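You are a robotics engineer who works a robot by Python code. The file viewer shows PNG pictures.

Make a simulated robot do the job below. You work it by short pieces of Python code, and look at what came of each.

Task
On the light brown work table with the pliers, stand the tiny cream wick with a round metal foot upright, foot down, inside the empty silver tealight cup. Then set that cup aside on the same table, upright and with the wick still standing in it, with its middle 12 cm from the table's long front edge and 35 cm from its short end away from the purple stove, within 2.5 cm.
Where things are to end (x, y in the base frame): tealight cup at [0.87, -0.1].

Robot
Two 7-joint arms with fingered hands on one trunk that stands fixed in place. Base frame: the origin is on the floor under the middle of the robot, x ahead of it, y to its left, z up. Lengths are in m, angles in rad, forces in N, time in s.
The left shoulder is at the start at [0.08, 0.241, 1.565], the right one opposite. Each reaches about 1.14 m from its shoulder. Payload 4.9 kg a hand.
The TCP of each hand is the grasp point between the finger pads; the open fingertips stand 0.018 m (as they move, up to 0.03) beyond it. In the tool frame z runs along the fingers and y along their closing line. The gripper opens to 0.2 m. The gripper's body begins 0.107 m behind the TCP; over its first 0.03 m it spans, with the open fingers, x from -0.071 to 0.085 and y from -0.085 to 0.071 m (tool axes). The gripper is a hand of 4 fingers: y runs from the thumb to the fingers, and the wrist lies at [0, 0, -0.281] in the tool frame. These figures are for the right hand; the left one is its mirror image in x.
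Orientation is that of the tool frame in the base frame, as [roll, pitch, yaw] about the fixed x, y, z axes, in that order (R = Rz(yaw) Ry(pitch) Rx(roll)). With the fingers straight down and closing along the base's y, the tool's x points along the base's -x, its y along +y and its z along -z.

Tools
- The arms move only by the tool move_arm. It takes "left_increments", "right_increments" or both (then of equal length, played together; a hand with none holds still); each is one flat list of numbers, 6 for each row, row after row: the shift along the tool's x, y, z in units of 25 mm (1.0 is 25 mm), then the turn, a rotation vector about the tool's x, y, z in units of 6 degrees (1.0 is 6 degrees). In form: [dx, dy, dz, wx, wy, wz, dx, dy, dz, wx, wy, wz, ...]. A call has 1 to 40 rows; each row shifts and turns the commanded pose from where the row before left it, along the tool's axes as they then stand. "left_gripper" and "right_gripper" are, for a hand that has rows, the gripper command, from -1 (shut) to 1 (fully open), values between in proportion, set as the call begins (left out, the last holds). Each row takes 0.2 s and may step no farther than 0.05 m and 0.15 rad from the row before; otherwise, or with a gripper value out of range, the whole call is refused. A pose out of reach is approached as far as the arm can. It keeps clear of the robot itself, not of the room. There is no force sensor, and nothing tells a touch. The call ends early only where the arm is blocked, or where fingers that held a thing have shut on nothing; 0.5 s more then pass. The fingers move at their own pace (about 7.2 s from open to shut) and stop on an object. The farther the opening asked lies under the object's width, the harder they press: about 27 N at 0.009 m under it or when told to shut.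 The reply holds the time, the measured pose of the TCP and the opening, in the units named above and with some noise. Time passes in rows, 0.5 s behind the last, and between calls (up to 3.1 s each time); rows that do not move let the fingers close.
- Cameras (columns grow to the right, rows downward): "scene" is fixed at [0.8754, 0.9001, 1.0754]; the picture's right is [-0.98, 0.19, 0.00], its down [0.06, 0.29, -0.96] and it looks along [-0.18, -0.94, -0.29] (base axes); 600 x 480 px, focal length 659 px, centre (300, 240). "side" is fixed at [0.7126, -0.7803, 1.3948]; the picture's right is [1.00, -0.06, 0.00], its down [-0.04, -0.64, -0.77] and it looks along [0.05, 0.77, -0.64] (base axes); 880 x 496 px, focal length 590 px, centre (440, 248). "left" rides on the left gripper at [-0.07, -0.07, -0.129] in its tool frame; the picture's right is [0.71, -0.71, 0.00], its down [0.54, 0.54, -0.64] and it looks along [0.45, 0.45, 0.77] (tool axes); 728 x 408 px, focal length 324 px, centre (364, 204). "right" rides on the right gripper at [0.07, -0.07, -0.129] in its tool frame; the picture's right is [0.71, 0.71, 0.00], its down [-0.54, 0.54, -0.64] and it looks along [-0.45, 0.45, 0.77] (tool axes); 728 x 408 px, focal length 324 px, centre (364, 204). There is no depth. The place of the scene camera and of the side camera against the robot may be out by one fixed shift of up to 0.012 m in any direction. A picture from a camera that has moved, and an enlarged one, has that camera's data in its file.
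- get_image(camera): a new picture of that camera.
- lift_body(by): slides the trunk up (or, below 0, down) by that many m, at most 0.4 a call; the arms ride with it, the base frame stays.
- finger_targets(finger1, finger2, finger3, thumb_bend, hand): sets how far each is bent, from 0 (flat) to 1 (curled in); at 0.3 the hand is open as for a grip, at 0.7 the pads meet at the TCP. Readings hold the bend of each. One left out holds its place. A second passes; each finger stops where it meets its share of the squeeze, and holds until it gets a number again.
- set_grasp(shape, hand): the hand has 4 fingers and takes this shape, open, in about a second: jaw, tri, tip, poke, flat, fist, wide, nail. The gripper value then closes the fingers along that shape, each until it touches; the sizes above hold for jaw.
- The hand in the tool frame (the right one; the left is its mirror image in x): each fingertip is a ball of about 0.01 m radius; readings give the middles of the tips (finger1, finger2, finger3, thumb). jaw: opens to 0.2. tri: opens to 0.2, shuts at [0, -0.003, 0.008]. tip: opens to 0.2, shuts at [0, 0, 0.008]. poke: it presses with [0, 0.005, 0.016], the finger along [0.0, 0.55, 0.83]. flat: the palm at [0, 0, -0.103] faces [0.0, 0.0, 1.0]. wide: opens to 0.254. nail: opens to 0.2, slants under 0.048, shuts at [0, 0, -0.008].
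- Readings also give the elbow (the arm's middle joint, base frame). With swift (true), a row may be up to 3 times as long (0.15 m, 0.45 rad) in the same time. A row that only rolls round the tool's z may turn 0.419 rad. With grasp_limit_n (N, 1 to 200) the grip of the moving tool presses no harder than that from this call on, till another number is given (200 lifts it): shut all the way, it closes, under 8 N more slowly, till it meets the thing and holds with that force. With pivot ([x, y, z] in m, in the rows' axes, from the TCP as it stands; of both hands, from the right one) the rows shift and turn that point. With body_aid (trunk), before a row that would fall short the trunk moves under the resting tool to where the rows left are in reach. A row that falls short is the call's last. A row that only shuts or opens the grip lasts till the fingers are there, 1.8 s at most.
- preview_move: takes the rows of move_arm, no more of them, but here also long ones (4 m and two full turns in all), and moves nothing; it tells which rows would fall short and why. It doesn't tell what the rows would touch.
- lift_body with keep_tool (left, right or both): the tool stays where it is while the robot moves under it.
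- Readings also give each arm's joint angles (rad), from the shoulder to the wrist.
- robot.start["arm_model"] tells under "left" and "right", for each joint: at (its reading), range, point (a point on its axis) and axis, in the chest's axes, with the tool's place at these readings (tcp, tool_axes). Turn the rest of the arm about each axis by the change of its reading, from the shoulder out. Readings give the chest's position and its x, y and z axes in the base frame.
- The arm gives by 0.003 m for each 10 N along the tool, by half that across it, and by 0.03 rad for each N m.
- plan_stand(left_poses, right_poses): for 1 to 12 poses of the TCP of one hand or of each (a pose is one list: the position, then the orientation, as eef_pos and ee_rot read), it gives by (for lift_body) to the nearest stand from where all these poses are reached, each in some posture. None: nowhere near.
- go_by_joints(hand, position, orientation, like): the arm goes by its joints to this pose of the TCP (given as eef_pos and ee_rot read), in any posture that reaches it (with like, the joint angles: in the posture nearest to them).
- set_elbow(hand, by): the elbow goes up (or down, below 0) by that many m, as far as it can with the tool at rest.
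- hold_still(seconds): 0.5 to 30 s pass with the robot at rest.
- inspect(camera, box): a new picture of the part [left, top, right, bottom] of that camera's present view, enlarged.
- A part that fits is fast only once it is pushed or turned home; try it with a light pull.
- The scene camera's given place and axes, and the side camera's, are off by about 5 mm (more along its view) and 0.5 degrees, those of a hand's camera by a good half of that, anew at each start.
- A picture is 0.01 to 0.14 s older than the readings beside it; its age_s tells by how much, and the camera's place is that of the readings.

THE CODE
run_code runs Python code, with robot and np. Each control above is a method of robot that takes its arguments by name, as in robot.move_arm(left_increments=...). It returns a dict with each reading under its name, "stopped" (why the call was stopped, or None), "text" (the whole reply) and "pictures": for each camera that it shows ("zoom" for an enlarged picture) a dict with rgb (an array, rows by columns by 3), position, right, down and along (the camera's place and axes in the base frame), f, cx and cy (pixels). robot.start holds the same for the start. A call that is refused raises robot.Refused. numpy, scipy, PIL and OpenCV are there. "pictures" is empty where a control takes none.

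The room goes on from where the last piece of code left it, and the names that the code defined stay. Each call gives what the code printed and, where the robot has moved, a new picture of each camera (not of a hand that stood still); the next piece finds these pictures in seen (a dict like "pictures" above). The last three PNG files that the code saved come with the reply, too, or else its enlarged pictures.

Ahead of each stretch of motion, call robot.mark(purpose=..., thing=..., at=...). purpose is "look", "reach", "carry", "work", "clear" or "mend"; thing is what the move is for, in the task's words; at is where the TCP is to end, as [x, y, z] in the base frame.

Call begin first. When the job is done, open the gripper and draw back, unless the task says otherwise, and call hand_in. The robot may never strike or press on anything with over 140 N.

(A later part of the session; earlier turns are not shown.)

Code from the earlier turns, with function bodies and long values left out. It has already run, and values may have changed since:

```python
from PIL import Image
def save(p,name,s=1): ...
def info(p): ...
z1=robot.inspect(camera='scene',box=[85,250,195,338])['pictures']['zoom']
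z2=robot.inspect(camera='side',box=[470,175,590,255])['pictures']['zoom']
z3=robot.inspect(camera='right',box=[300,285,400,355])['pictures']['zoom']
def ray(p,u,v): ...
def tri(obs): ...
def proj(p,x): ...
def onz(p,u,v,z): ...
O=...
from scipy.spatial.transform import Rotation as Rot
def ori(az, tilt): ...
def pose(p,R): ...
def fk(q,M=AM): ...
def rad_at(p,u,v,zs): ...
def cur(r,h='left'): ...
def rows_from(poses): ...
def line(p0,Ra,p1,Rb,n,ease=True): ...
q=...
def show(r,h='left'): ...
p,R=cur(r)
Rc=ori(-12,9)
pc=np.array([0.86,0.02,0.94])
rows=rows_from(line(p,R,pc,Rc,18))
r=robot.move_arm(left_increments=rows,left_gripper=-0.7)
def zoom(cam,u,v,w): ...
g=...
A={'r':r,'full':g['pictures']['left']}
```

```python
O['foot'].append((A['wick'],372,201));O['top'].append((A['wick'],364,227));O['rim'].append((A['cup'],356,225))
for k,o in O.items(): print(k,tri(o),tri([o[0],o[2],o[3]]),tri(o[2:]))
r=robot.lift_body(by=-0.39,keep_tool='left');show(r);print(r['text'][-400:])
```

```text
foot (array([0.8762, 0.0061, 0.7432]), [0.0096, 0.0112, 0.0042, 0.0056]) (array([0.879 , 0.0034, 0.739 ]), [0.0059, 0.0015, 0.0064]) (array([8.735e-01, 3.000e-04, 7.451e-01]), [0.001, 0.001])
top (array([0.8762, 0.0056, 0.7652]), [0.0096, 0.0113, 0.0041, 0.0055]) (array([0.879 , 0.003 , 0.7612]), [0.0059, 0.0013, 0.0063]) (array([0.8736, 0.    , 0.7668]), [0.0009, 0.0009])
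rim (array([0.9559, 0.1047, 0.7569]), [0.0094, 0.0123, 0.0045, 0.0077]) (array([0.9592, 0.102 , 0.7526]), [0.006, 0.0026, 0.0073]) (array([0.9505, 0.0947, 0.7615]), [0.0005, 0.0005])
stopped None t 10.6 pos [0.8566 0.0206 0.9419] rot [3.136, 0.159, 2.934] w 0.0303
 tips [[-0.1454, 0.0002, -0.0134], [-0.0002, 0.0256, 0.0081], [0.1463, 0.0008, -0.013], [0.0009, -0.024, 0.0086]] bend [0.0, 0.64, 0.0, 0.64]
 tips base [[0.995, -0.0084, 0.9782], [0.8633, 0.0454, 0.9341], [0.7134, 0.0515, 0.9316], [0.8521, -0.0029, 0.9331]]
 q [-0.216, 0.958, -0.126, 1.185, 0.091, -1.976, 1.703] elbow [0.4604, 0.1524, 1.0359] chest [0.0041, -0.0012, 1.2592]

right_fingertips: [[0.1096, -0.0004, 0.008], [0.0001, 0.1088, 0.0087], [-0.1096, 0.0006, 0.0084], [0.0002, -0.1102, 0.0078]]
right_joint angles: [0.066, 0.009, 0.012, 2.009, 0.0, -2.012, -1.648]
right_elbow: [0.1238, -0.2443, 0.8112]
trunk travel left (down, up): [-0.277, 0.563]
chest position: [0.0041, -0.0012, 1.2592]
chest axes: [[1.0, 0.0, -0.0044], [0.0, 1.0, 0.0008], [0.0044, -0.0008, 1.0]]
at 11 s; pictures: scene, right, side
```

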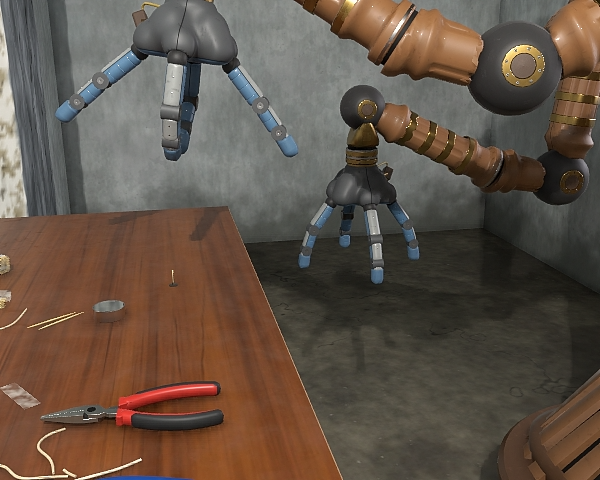

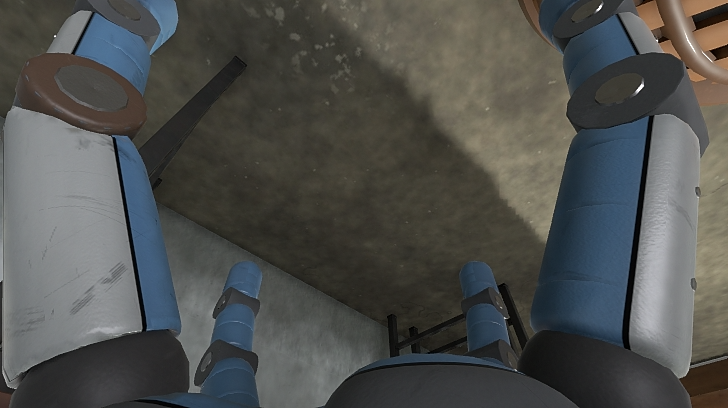

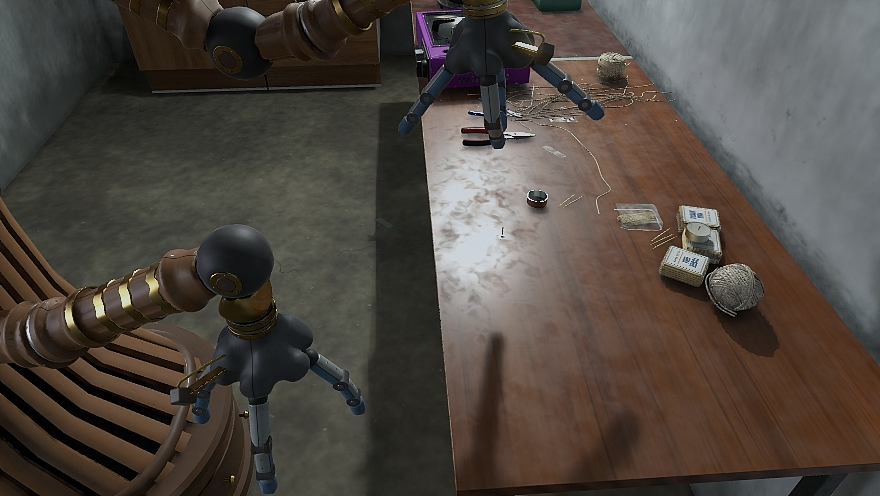

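```python
r=robot.lift_body(by=-0.14);show(r)
```

```text
stopped None t 12.9 pos [0.8567 0.0188 0.8024] rot [3.136, 0.159, 2.934] w 0.0303
 tips [[-0.1454, 0.0002, -0.0134], [-0.0002, 0.0256, 0.0081], [0.1463, 0.0008, -0.013], [0.0009, -0.024, 0.0086]] bend [0.0, 0.64, 0.0, 0.64]
 tips base [[0.9951, -0.0102, 0.8387], [0.8634, 0.0436, 0.7946], [0.7135, 0.0497, 0.7921], [0.8522, -0.0047, 0.7936]]
 q [-0.218, 0.96, -0.126, 1.182, 0.091, -1.974, 1.703] elbow [0.4617, 0.1503, 0.8948] chest [0.0043, -0.0001, 1.12]
at 13 s; pictures: scene, right, left, side
```

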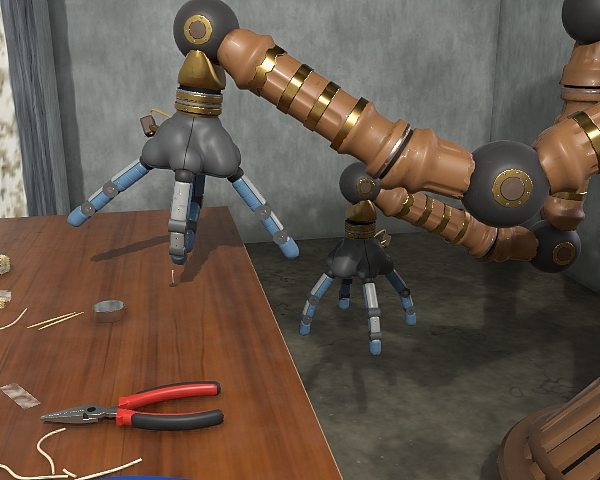

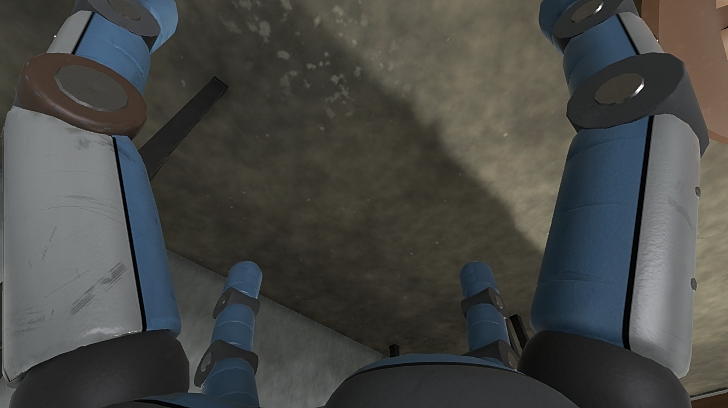

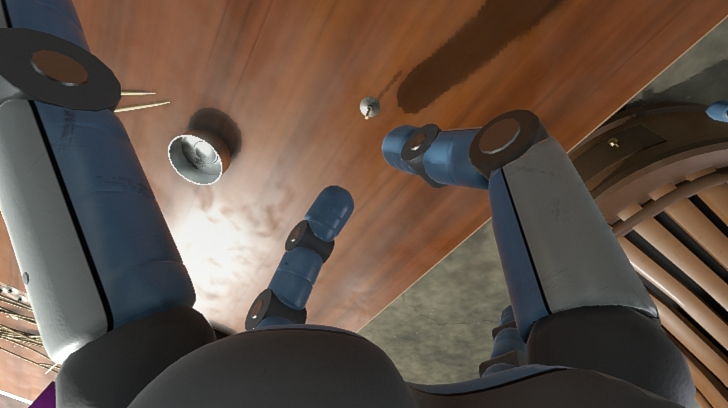

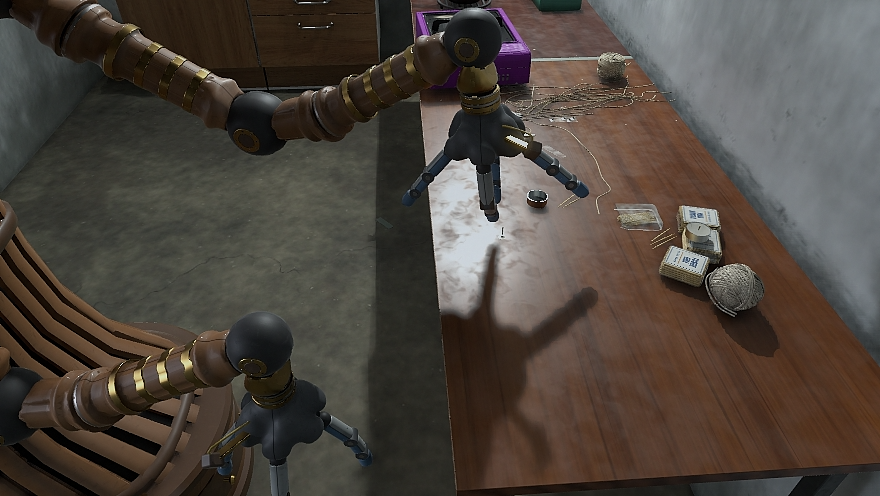

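```python
B={'r':r,'full':seen['left'],'scenefull':seen['scene'],'sidefull':seen['side']}
B['wick']=zoom('left',385,125,120);B['cup']=zoom('left',200,157,120);B['tips']=zoom('left',365,160,240)
B['scene']=zoom('scene',178,255,100);B['side']=zoom('side',510,210,146)
save(B['wick'],'z1.png',1.5);save(B['scene'],'z2.png',2);save(B['side'],'z3.png',1.5)
```

```text
at 13 s; pictures: z1.png, z2.png, z3.png
```

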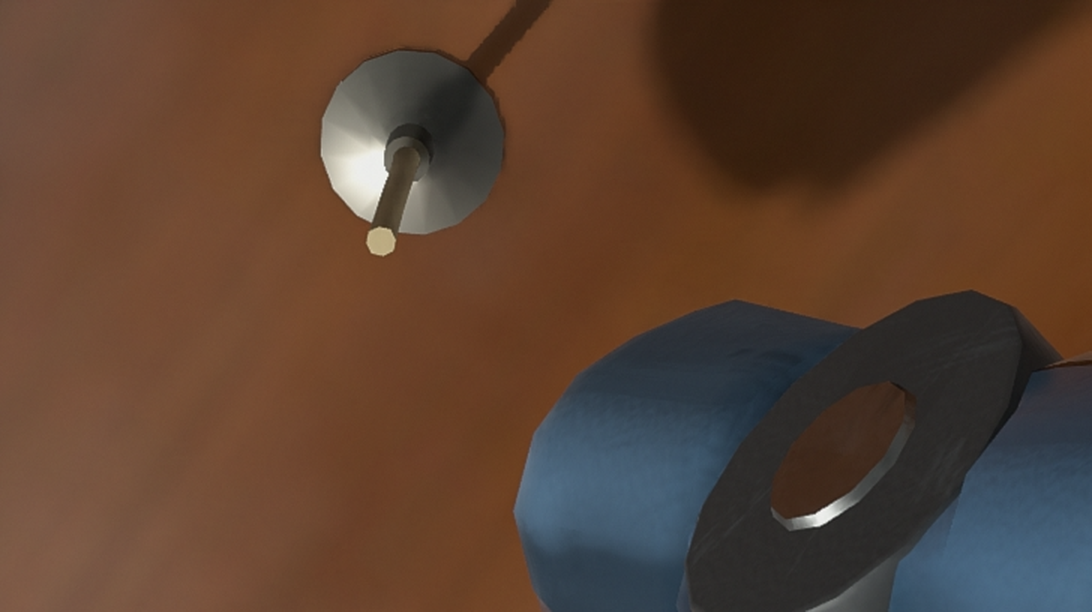

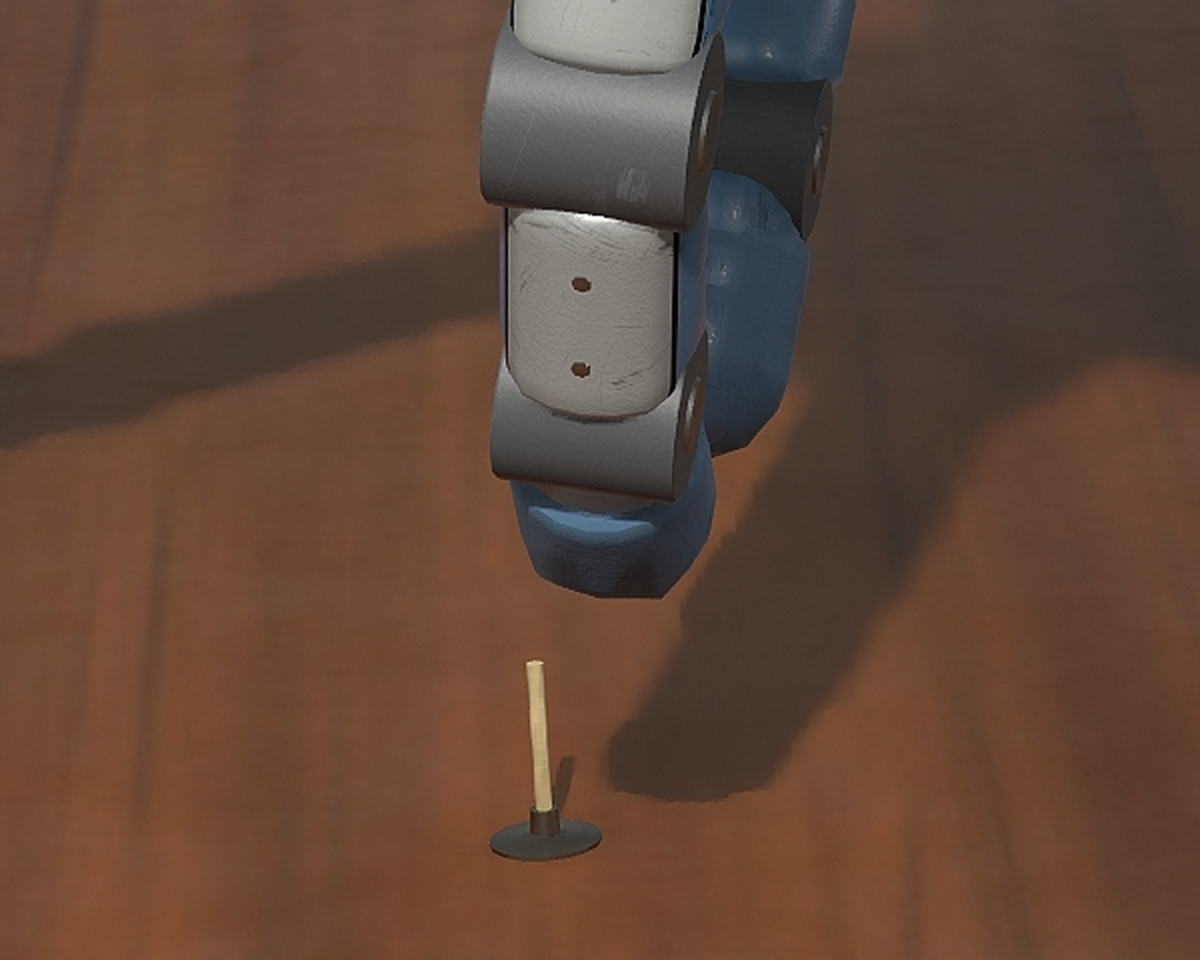

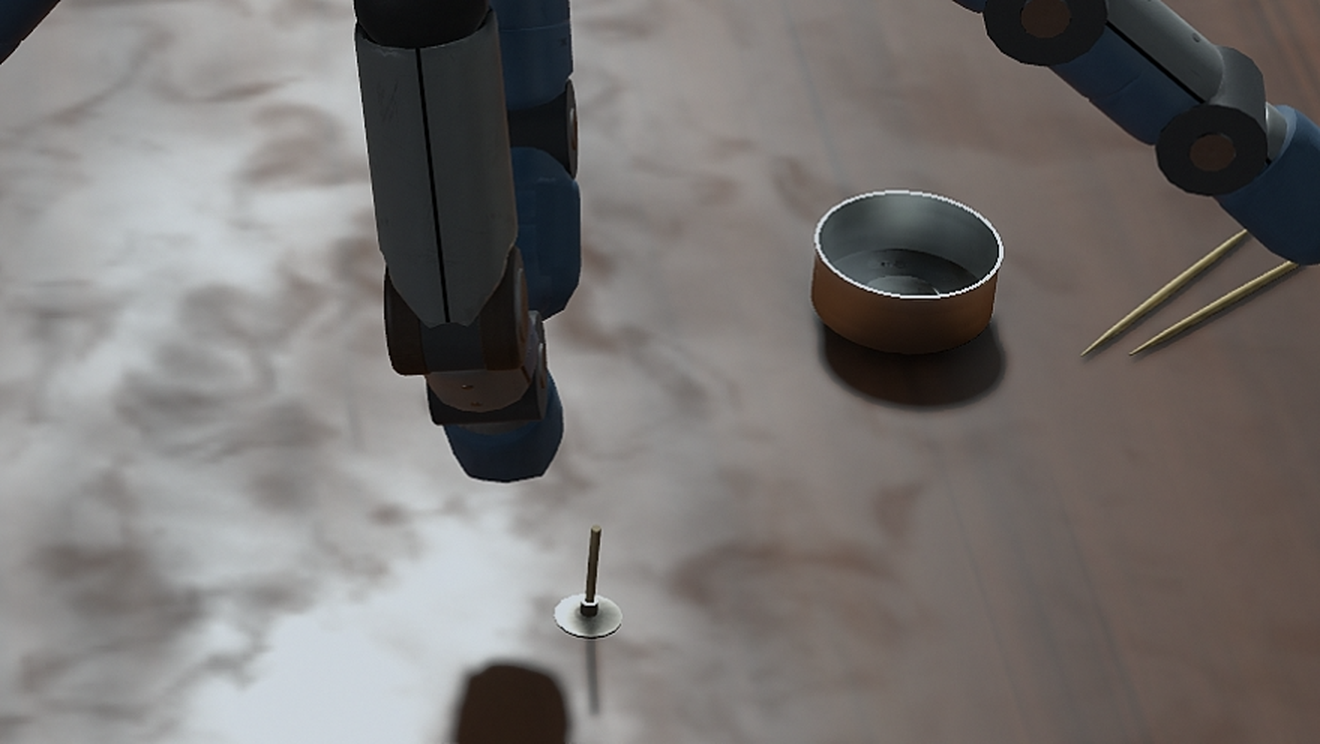

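```python
save(B['cup'],'z1.png',1.5)
from PIL import ImageDraw
def tipsb(r):
    p,R=cur(r);return p+np.array(r['left_fingertips'])@R.T
def ball_outline(p,c,rad=0.01,n=72):
    d=np.array(c)-p['position'];L=np.linalg.norm(d);d=d/L
    a=np.cross(d,[0.3,0.2,1]);a/=np.linalg.norm(a);b=np.cross(d,a)
    rr=rad*np.sqrt(1-(rad/L)**2);cc=np.array(c)-d*rad**2/L
    return np.array([proj(p,cc+rr*(np.cos(t)*a+np.sin(t)*b)) for t in np.linspace(0,2*np.pi,n)])
def overlay(p,curves,s=1.5,cols=('red','lime','yellow','cyan')):
    im=Image.fromarray(np.asarray(p['rgb']).astype(np.uint8));im=im.resize((int(im.width*s),int(im.height*s)),Image.LANCZOS);d=ImageDraw.Draw(im)
    for i,c in enumerate(curves): d.line([tuple(x*s) for x in np.array(c)],fill=cols[i%len(cols)],width=1)
    return im
T=tipsb(r)
overlay(B['tips'],[ball_outline(B['tips'],T[i]) for i in (1,3)],2).save('z2.png')
B['sc0']=zoom('scene',80,215,100);B['sc2']=zoom('scene',288,246,100);B['si0']=zoom('side',580,188,146);B['si2']=zoom('side',410,198,146)
W=Image.new('RGB',(1480,992))
W.paste(overlay(B['sc0'],[ball_outline(B['sc0'],T[0])],1),(0,0));W.paste(overlay(B['sc2'],[ball_outline(B['sc2'],T[2])],1),(0,496))
W.paste(overlay(B['si0'],[ball_outline(B['si0'],T[0])],1),(600,0));W.paste(overlay(B['si2'],[ball_outline(B['si2'],T[2])],1),(600,496))
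W.save('z3.png')
```

```text
at 13 s; pictures: z1.png, z2.png, z3.png
```

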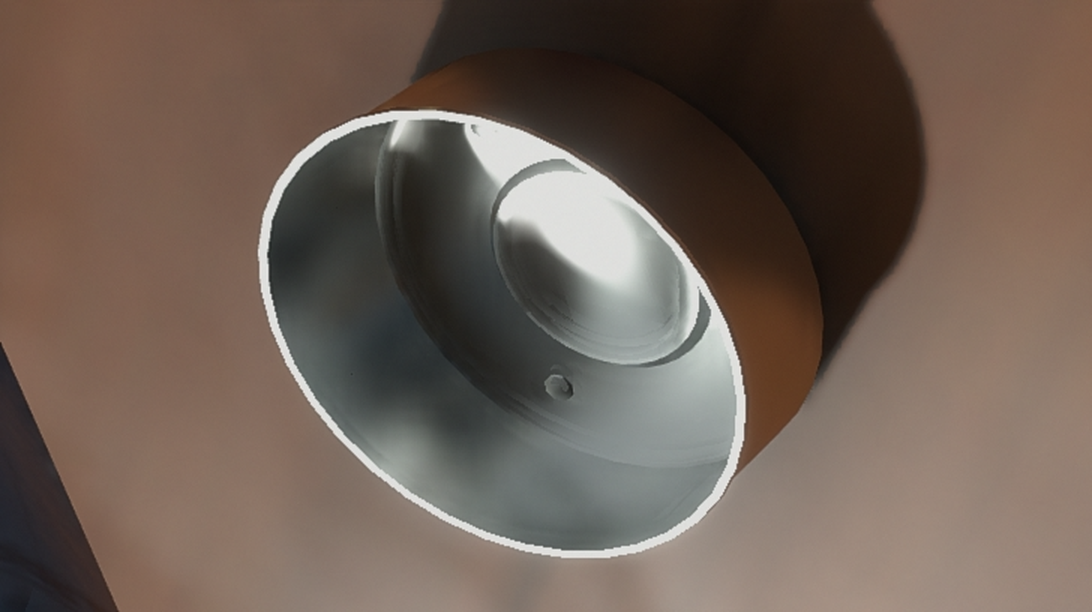

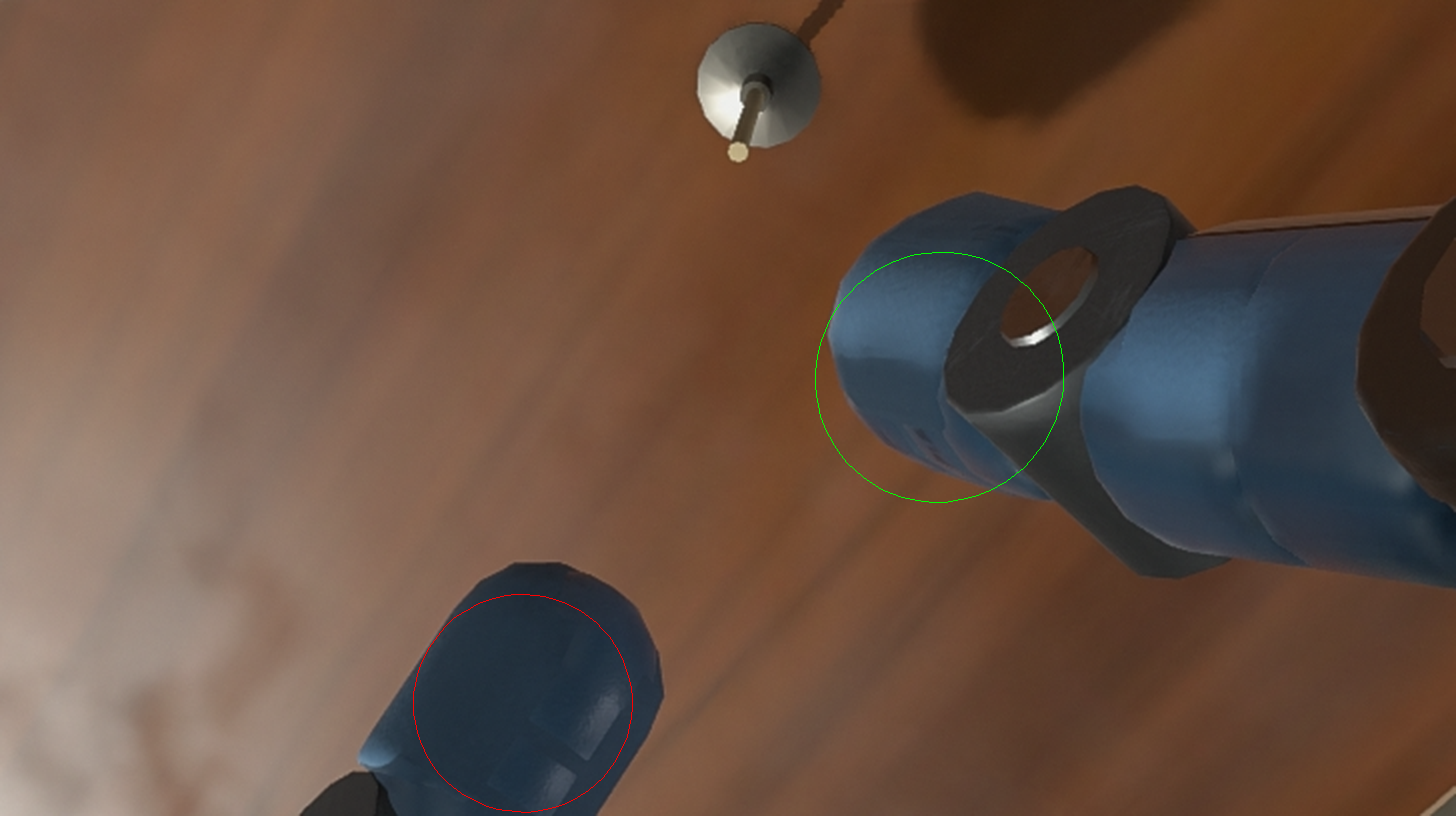

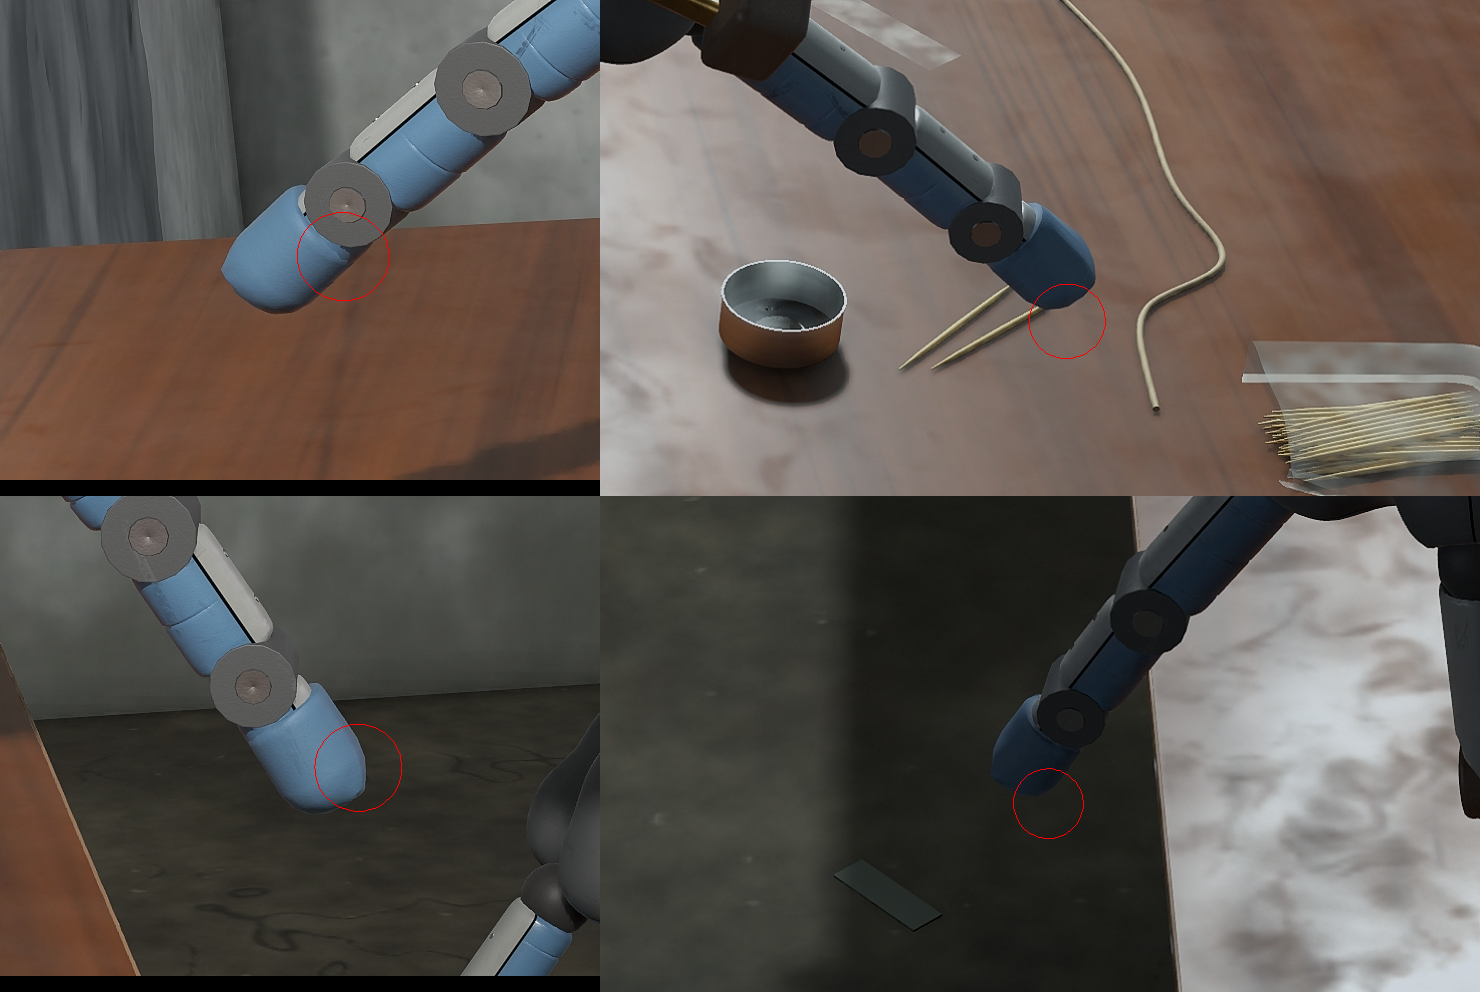

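```python
B['f2']=zoom('left',290,245,120);B['f2p']=zoom('left',262,305,120);B['thp']=zoom('left',500,135,120);B['f1p']=zoom('left',62,66,120)
W=Image.new('RGB',(1456,816))
for i,k in enumerate(['f2','f2p','thp','f1p']): W.paste(overlay(B[k],[],1),((i%2)*728,(i//2)*408))
W.save('z1.png')
W=Image.new('RGB',(1456,904))
B['tp']=zoom('left',150,100,120);B['sctp']=zoom('scene',78,315,100)
W.paste(overlay(B['tp'],[],1),(0,0));W.paste(overlay(B['sctp'],[],1),(728,0))
W.crop((0,0,1456,480)).save('z2.png')
W=Image.new('RGB',(1500,1300))
W.paste(overlay(A['scene'],[],2.5).crop((0,250,1500,900)),(0,0));W.paste(overlay(A['side'],[],1.7).crop((0,150,1500,800)),(0,650));W.save('z3.png')
```

```text
at 13 s; pictures: z1.png, z2.png, z3.png
```

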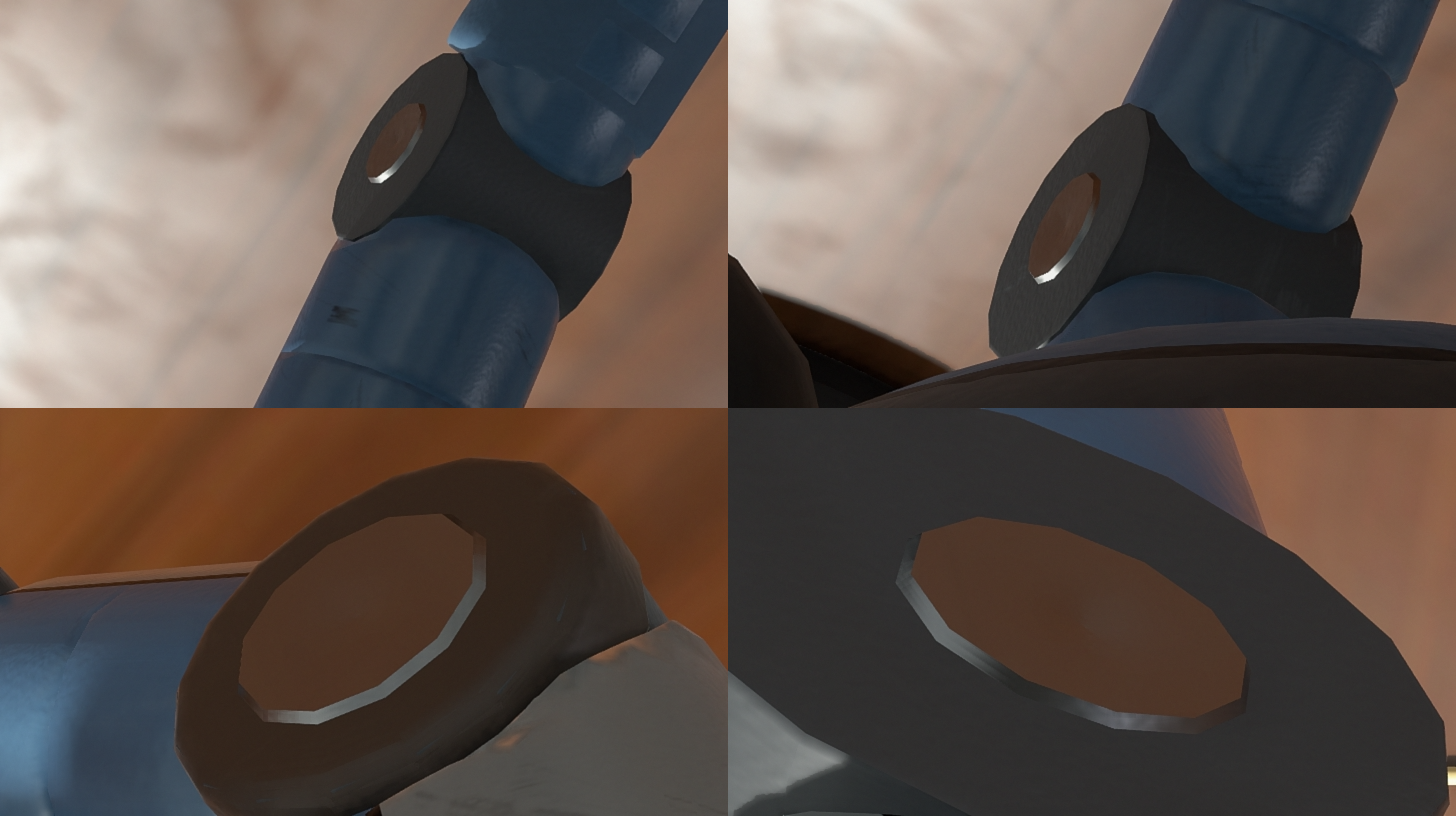

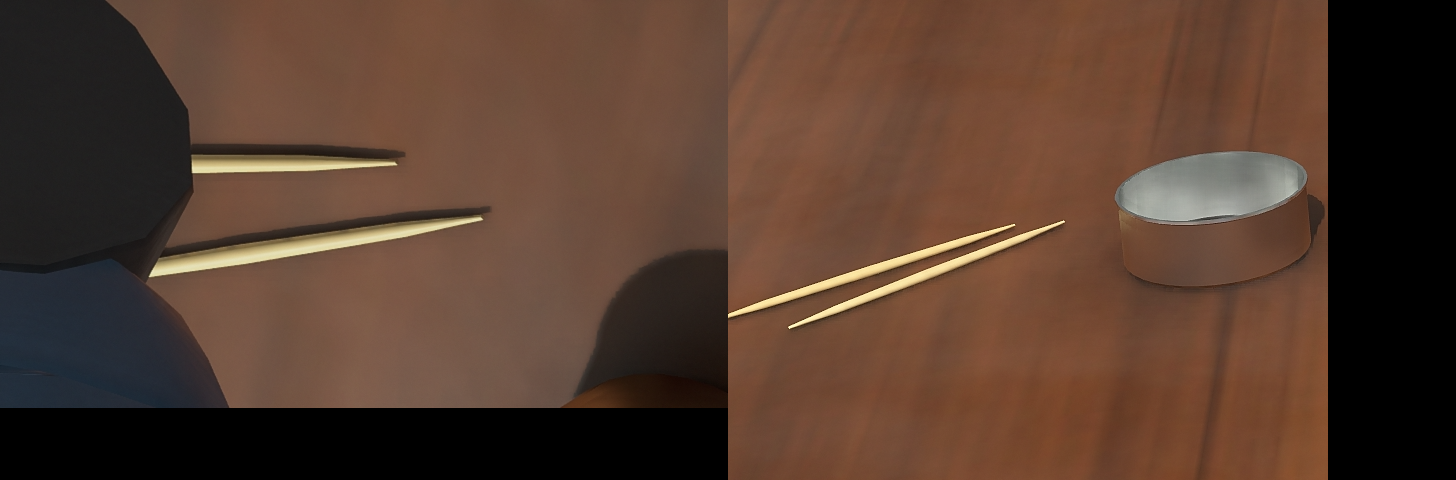

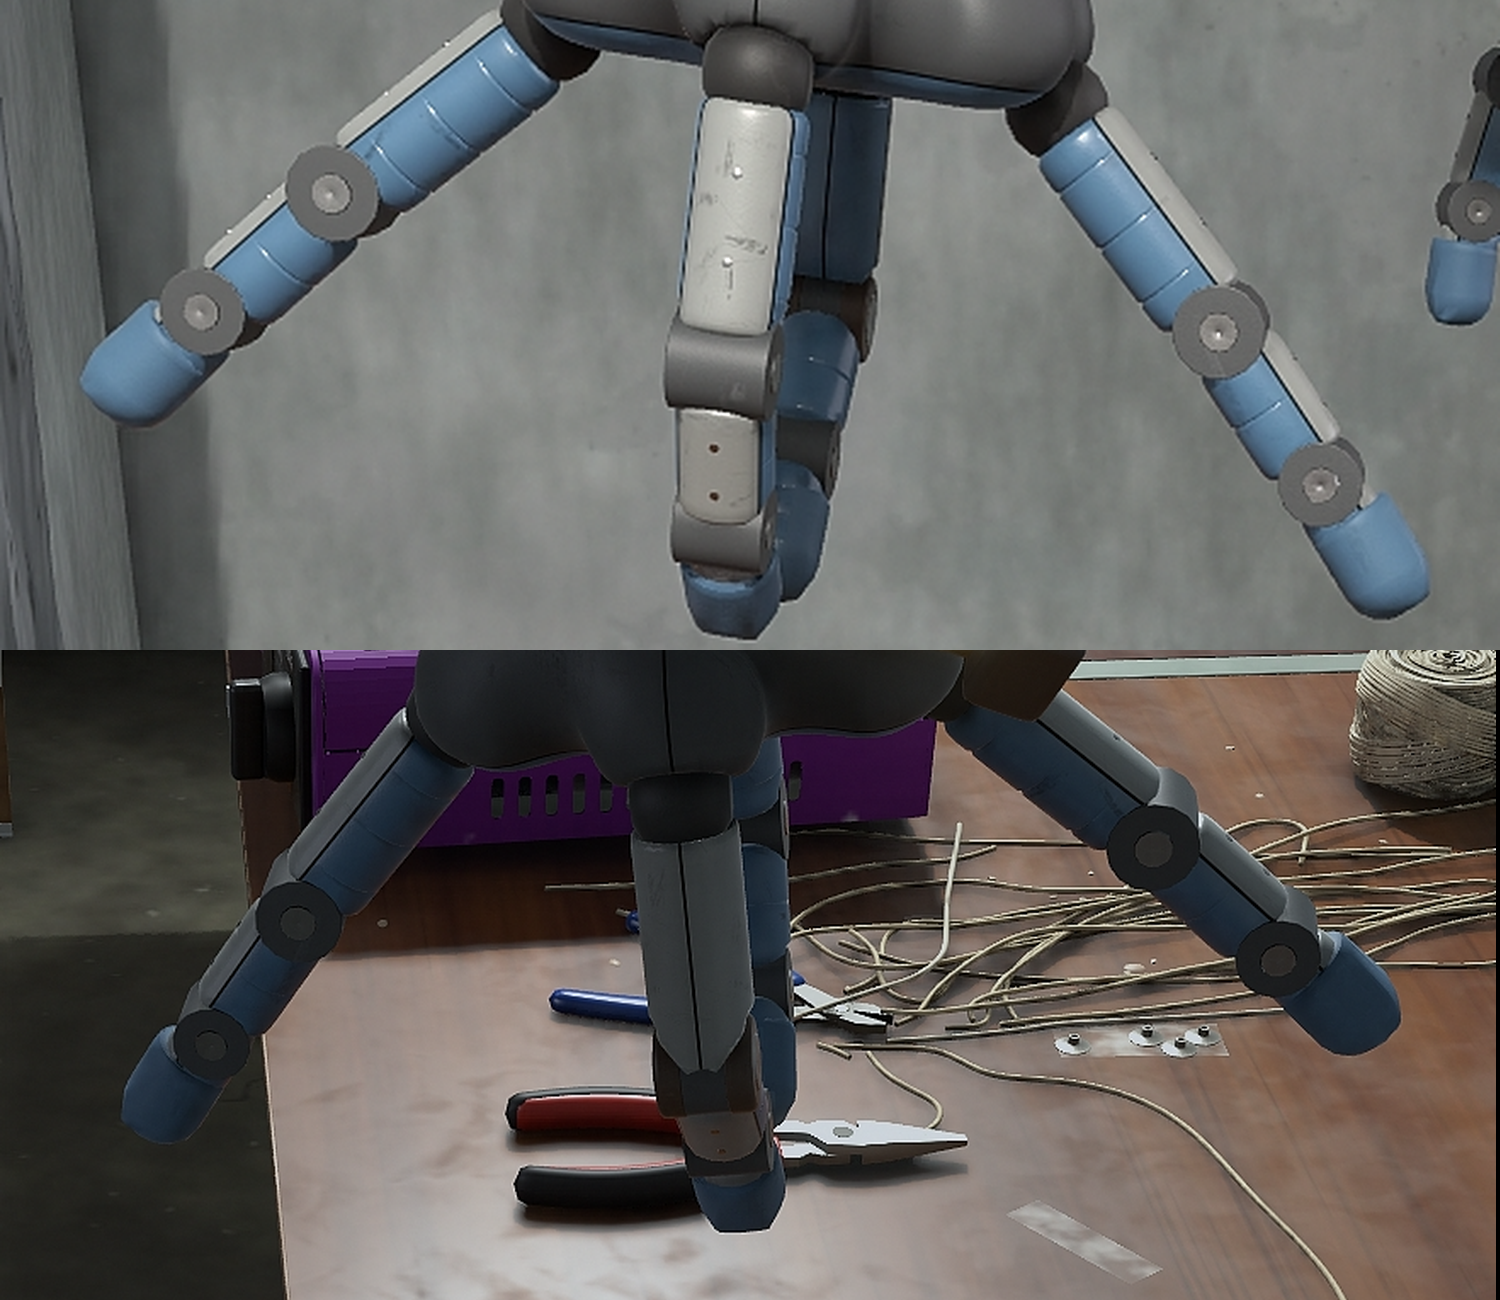

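```python
from scipy.optimize import least_squares
PR={}  # name: (init, sigma)
def par(n,v,s): PR[n]=(np.atleast_1d(np.array(v,float)),np.ones(np.size(v))*s)
par('shift',[0,0,0],0.006)
for c in ('scene','side'): par(c+'_t',[0,0,0],0.005);par(c+'_r',[0,0,0],0.008)
for c in ('left','right'): par(c+'_t',[0,0,0],0.0028);par(c+'_r',[0,0,0],0.005)
HP={}
def addpose(n,r,s=0.0005,sr=0.002): HP[n]=cur(r);par('p'+n,[0,0,0],s);par('r'+n,[0,0,0],sr)
addpose('A',A['r']);addpose('B',B['r'])
par('foot',[0.873,0,0.745],1);par('top',[0.873,0,0.767],1);par('rim',[0.951,0.097,0.76],1);par('rr',0.0195,1);par('fr',0.0065,1)
par('tp1',[0.99,0.08,0.745],1);par('tp2',[1.0,0.08,0.745],1);par('tp3',[1.03,0.12,0.745],1)
par('oD',[0.13,-0.028],0.02);par('oP',[0.10,-0.055],0.02);par('hD',0.011,0.005);par('hP',0.012,0.005);par('hT',0.013,0.005)
par('cD',[0.038,-0.01],0.02);par('cP',[0.053,-0.045],0.02)
for k in ('e0','e1','e2','e3'): par(k,[0,0,0],0.0003)
def hp(V,n): p,R=HP[n];return p+V['p'+n],Rot.from_rotvec(V['r'+n]).as_matrix()@R
def cam(V,pic,c,n=None):
    M=np.array([pic['right'],pic['down'],pic['along']]).T;pos=np.array(pic['position'])
    D=Rot.from_rotvec(V[c+'_r']).as_matrix()
    if c=='left':
        p,R=HP[n];p2,R2=hp(V,n)
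        pos=p2+R2@(R.T@(pos-p)+V['left_t']);M=R2@D@R.T@M
    else:
        pos=pos+V[c+'_t']+(V['shift'] if c!='right' else 0);M=D@M
    return dict(position=pos,right=M[:,0],down=M[:,1],along=M[:,2],f=pic['f'],cx=pic['cx'],cy=pic['cy'],rgb=pic['rgb'])
def projm(p,X):
    d=np.array(X)-p['position'];z=d@p['along']
    return np.stack([p['cx']+p['f']*(d@p['right'])/z,p['cy']+p['f']*(d@p['down'])/z],-1)
TH=np.linspace(0,2*np.pi,241);CIR=np.stack([np.cos(TH),np.sin(TH),0*TH],1)
OB=[]
def wpt(name,pic,c,n,u,v,s=1.0): OB.append((name+'@'+c+str(n),lambda V:(proj(cam(V,pic,c,n),V[name])-[u,v])/s))
def wbox(name,rn,pic,c,n,box,s=1.0):
    def f(V):
        q=projm(cam(V,pic,c,n),V[name]+V[rn][0]*CIR)
        e=(np.array([q[:,0].min(),q[:,0].max(),q[:,1].min(),q[:,1].max()])-box)/s
        return e[~np.isnan(e)]
    OB.append((name+'box@'+c+str(n),f))
def hpt(nm,fn,pic,c,n,u,v,s=1.5):
    def f(V):
        p,R=hp(V,n);return (proj(cam(V,pic,c,n),p+R@np.array(fn(V),float))-[u,v])/s
    OB.append((nm+'@'+c+n,f))
a_=np.array
wbox('rim','rr',B['cup'],'left','B',a_([258,746,109,558])/1.5);wbox('rim','rr',A['cup'],'left','A',a_([249,463,116,335]))
wbox('rim','rr',z2,'side',None,a_([421.5,551,93,167]));wbox('rim','rr',z1,'scene',None,a_([41,216,274,340]));wbox('rim','rr',z3,'right',None,a_([275,378.5,290.5,342.5]))
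wbox('foot','fr',B['wick'],'left','B',a_([320,504,48,235])/1.5);wbox('foot','fr',A['wick'],'left','A',a_([332,411.5,158.5,243.5]));wbox('foot','fr',B['scene'],'scene',None,a_([489,602,820,859])/2)
wpt('foot',z2,'side',None,266.5,385);wpt('foot',z3,'right',None,275.5,86.5)
wpt('top',B['wick'],'left','B',381/1.5,241.5/1.5);wpt('top',A['wick'],'left','A',364,227.5);wpt('top',B['scene'],'scene',None,267.5,331);wpt('top',z2,'side',None,272,325);wpt('top',z3,'right',None,270,144.5)
wpt('tp1',B['tp'],'left','B',482,217);wpt('tp1',B['sctp'],'scene',None,1064-728,222);wpt('tp1',z2,'side',None,605,206);wpt('tp1',z3,'right',None,227,292)
wpt('tp2',B['tp'],'left','B',397,163.5);wpt('tp2',B['sctp'],'scene',None,1015-728,225.5);wpt('tp2',z2,'side',None,639,205);wpt('tp2',z3,'right',None,209,300)
wpt('tp3',B['sctp'],'scene',None,789-728,327);wpt('tp3',z2,'side',None,725,114.5);wpt('tp3',z3,'right',None,232.5,374)
def oj(k,h,sx,sy): return lambda V:a_([sx*V[k][0],sy*V[h][0],V[k][1]])+V['e0' if sx<0 else 'e2']*(1 if k=='oD' else .6)
def cj(k,h,sx,sy): return lambda V:a_([sx*V[h][0],sy*V[k][0],V[k][1]])+V['e3' if sy<0 else 'e1']*(1 if k=='cD' else .6)
hpt('f1D',oj('oD','hD',-1,1),B['sc0'],'scene','B',347,204.5);hpt('f1P',oj('oP','hP',-1,1),B['sc0'],'scene','B',482,90)
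hpt('f3D',oj('oD','hD',1,1),B['sc2'],'scene','B',253,190);hpt('f3P',oj('oP','hP',1,1),B['sc2'],'scene','B',148,40)
hpt('f1D',oj('oD','hD',-1,-1),B['si0'],'side','B',386,234);hpt('f1P',oj('oP','hP',-1,-1),B['si0'],'side','B',275,143)
hpt('f3D',oj('oD','hD',1,-1),B['si2'],'side','B',470,223);hpt('f3P',oj('oP','hP',1,-1),B['si2'],'side','B',547,127)
for nm,fn,u,v in [('f1D',oj('oD','hD',-1,1),201,312),('f1P',oj('oP','hP',-1,1),331,192),('f3D',oj('oD','hD',1,1),1320,485),('f3P',oj('oP','hP',1,1),1217,331)]: hpt(nm,fn,A['scene'],'scene','A',u/2.5,(v+250)/2.5,0.7)
for nm,fn,u,v in [('f1D',oj('oD','hD',-1,-1),1278,960),('f1P',oj('oP','hP',-1,-1),1153,848),('f3D',oj('oD','hD',1,-1),211,1046),('f3P',oj('oP','hP',1,-1),298,924)]: hpt(nm,fn,A['side'],'side','A',u/1.7,(v-500)/1.7,1.0)
hpt('f1P',oj('oP','hP',-1,-1),B['f1p'],'left','B',1079-728,617-408,5)
hpt('f2D',cj('cD','hD',-1,1),B['f2'],'left','B',393,141,2);hpt('f2P',cj('cP','hP',-1,1),B['f2p'],'left','B',1061-728,226,2)
hpt('thD',cj('cD','hD',-1,-1),B['wick'],'left','B',839/1.5,451/1.5,2);hpt('thP',cj('cP','hT',-1,-1),B['thp'],'left','B',356,613-408,4)
hpt('f2D',cj('cD','hD',1,1),B['scene'],'scene','B',694/2,412/2,2);hpt('f2P',cj('cP','hP',1,1),B['scene'],'scene','B',710/2,130/2,2);hpt('thD',cj('cD','hD',1,-1),B['scene'],'scene','B',822/2,158/2,2)
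hpt('f2D',cj('cD','hD',-1,1),B['side'],'side','B',573/1.5,127/1.5,2)
bt=lambda sx:(lambda V:[sx*0.146,0,-0.0132])
hpt('b1',bt(-1),B['sc0'],'scene','B',273,267,4);hpt('b3',bt(1),B['sc2'],'scene','B',319,269,4);hpt('b1',bt(-1),B['si0'],'side','B',456,271,3);hpt('b3',bt(1),B['si2'],'side','B',429,263,3)
hpt('b2',lambda V:[0,0.025,0.008],B['tips'],'left','B',550/2,676/2,3);hpt('bT',lambda V:[0,-0.025,0.008],B['tips'],'left','B',958/2,331/2,3)
def solve(verbose=True):
    names=list(PR);x0=np.concatenate([PR[n][0] for n in names]);sg=np.concatenate([PR[n][1] for n in names])
    idx=np.cumsum([0]+[len(PR[n][0]) for n in names])
    un=lambda x:{n:x[idx[i]:idx[i+1]] for i,n in enumerate(names)}
    def res(x):
        V=un(x);return np.concatenate([np.atleast_1d(f(V)) for _,f in OB]+[(x-x0)/sg])
    s=least_squares(res,x0,x_scale=0.001,max_nfev=30)
    V=un(s.x);SD=un(np.sqrt(np.diag(np.linalg.inv(s.jac.T@s.jac))))
    if verbose:
        for n in names: print(n,V[n].round(4),'+-',SD[n].round(4))
    print('cost',s.cost,[(n,f(V).round(1).tolist()) for n,f in OB if np.abs(f(V)).max()>1.5])
    return V,SD
V,SD=solve()
```

```text
shift [-0.0008 -0.0052 -0.0065] +- [0.0032 0.0031 0.0033]
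scene_t [-0.0024 -0.0063 -0.0029] +- [0.0035 0.0035 0.0036]
scene_r [-0.008  -0.0033 -0.0107] +- [0.0029 0.0017 0.0025]
side_t [ 0.0018  0.0027 -0.0016] +- [0.0035 0.0036 0.0035]
side_r [-0.0042  0.0025 -0.0066] +- [0.0024 0.0018 0.0021]
left_t [-0.0007  0.0017 -0.0041] +- [0.0003 0.0003 0.0006]
left_r [ 0.0053 -0.002   0.0014] +- [0.0023 0.0017 0.0019]
right_t [-0.0011  0.0013 -0.0014] +- [0.0018 0.0018 0.0021]
right_r [-0.0011  0.0028  0.0017] +- [0.0034 0.003  0.0024]
pA [-0.0001 -0.0002 -0.0002] +- [0.0004 0.0004 0.0004]
rA [ 0.0009 -0.0002 -0.001 ] +- [0.0016 0.0014 0.0015]
pB [0.0001 0.0002 0.0003] +- [0.0004 0.0004 0.0004]
rB [0.0001 0.0005 0.0018] +- [0.0016 0.0014 0.0014]
foot [0.8733 0.0027 0.7404] +- [0.0005 0.0005 0.0006]
top [0.8732 0.0024 0.7622] +- [0.0004 0.0005 0.0006]
rim [0.953  0.1005 0.7549] +- [0.0005 0.0006 0.0007]
rr [0.0191] +- [0.0001]
fr [0.0065] +- [0.]
tp1 [0.9858 0.0786 0.741 ] +- [0.0006 0.0006 0.0007]
tp2 [0.9958 0.0784 0.7409] +- [0.0006 0.0006 0.0007]
tp3 [1.0333 0.1228 0.7411] +- [0.0006 0.0008 0.0007]
oD [ 0.1283 -0.0335] +- [0.0004 0.0005]
oP [ 0.1008 -0.0638] +- [0.0003 0.0005]
hD [0.0106] +- [0.0002]
hP [0.0101] +- [0.0002]
hT [0.0112] +- [0.0004]
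cD [ 0.0403 -0.0132] +- [0.0003 0.0005]
cP [ 0.0652 -0.0456] +- [0.0003 0.0005]
e0 [-0.0001 -0.0002  0.0001] +- [0.0003 0.0003 0.0003]
e1 [-0.0005  0.001   0.0011] +- [0.0002 0.0003 0.0003]
e2 [-0.0001  0.     -0.0001] +- [0.0003 0.0003 0.0003]
e3 [ 0.0005  0.001  -0.0011] +- [0.0002 0.0003 0.0003]
cost 136.42464814160525 [('f2D@leftB', [4.5, -0.4]), ('f2P@leftB', [-3.2, 1.1]), ('thD@leftB', [1.3, -3.3]), ('thP@leftB', [-2.6, 2.1]), ('f2D@sceneB', [2.0, -8.0]), ('f2P@sceneB', [-4.4, 4.7]), ('bT@leftB', [-0.4, 2.1])]
at 13 s; pictures: none, as the robot has not moved
```

```python
PR['e3']=(np.zeros(3),np.array([0.0003,0.0003,0.0003]))
par('tD',[0.038,-0.01],0.02);par('tP',[0.06,-0.045],0.02)
OB[:]=[o for o in OB if not o[0].startswith('th')]
hpt('thD',cj('tD','hD',-1,-1),B['wick'],'left','B',839/1.5,451/1.5,2);hpt('thP',cj('tP','hT',-1,-1),B['thp'],'left','B',356,613-408,4)
hpt('thD',cj('tD','hD',1,-1),B['scene'],'scene','B',822/2,158/2,2)
V,SD=solve()
p,R=hp(V,'B')
T=[p+R@a_([0,s*0.025,0.008]) for s in (1,-1)]
W=Image.new('RGB',(1480,1312))
W.paste(overlay(B['tips'],[ball_outline(cam(V,B['tips'],'left','B'),t) for t in T],2),(0,0))
W.paste(overlay(B['scene'],[ball_outline(cam(V,B['scene'],'scene'),t) for t in T],1),(0,816))
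W.paste(overlay(B['side'],[ball_outline(cam(V,B['side'],'side'),t) for t in T],1),(600,816));W.save('z1.png')
```

```text
shift [-0.0019 -0.0052 -0.0061] +- [0.0032 0.0031 0.0033]
scene_t [-0.0036 -0.0058 -0.0007] +- [0.0035 0.0036 0.0036]
scene_r [-0.0051 -0.0044 -0.0082] +- [0.003  0.0017 0.0025]
side_t [ 0.0023  0.0022 -0.0035] +- [0.0035 0.0036 0.0036]
side_r [-0.0027  0.0012 -0.0065] +- [0.0025 0.0018 0.0021]
left_t [-0.0006  0.0014 -0.0036] +- [0.0003 0.0004 0.0006]
left_r [ 0.0009 -0.002   0.0022] +- [0.0025 0.0017 0.0019]
right_t [-0.0015  0.0011 -0.0017] +- [0.0018 0.0018 0.0021]
right_r [-0.      0.0025  0.0018] +- [0.0034 0.003  0.0024]
pA [-0.0001 -0.0004 -0.0002] +- [0.0004 0.0004 0.0004]
rA [-0.0003 -0.0002 -0.001 ] +- [0.0016 0.0014 0.0015]
pB [0.0002 0.0004 0.0003] +- [0.0004 0.0004 0.0004]
rB [-0.0005  0.0011  0.0015] +- [0.0016 0.0014 0.0014]
foot [0.8734 0.0034 0.7401] +- [0.0005 0.0006 0.0006]
top [0.8734 0.0031 0.762 ] +- [0.0004 0.0005 0.0006]
rim [0.9531 0.1012 0.755 ] +- [0.0005 0.0007 0.0007]
rr [0.0191] +- [0.0001]
fr [0.0065] +- [0.]
tp1 [0.986  0.0794 0.741 ] +- [0.0006 0.0007 0.0007]
tp2 [0.9959 0.0791 0.7409] +- [0.0006 0.0007 0.0007]
tp3 [1.0335 0.1235 0.7412] +- [0.0006 0.0008 0.0008]
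oD [ 0.1284 -0.0333] +- [0.0004 0.0005]
oP [ 0.1006 -0.0641] +- [0.0003 0.0005]
hD [0.0102] +- [0.0002]
hP [0.0112] +- [0.0003]
hT [0.0127] +- [0.0047]
cD [ 0.0447 -0.0094] +- [0.0005 0.0006]
cP [ 0.063  -0.0465] +- [0.0006 0.0005]
e0 [0.0001 0.0001 0.0001] +- [0.0003 0.0003 0.0003]
e1 [-0.  0. -0.] +- [0.0002 0.0003 0.0003]
e2 [ 0.0001  0.     -0.0001] +- [0.0003 0.0003 0.0003]
e3 [ 0.0001 -0.     -0.    ] +- [0.0003 0.0003 0.0003]
tD [ 0.0388 -0.0146] +- [0.0004 0.0006]
tP [ 0.0652 -0.0484] +- [0.0005 0.0068]
cost 17.64600856567727 [('bT@leftB', [0.1, 1.9])]
at 13 s; pictures: z1.png
```

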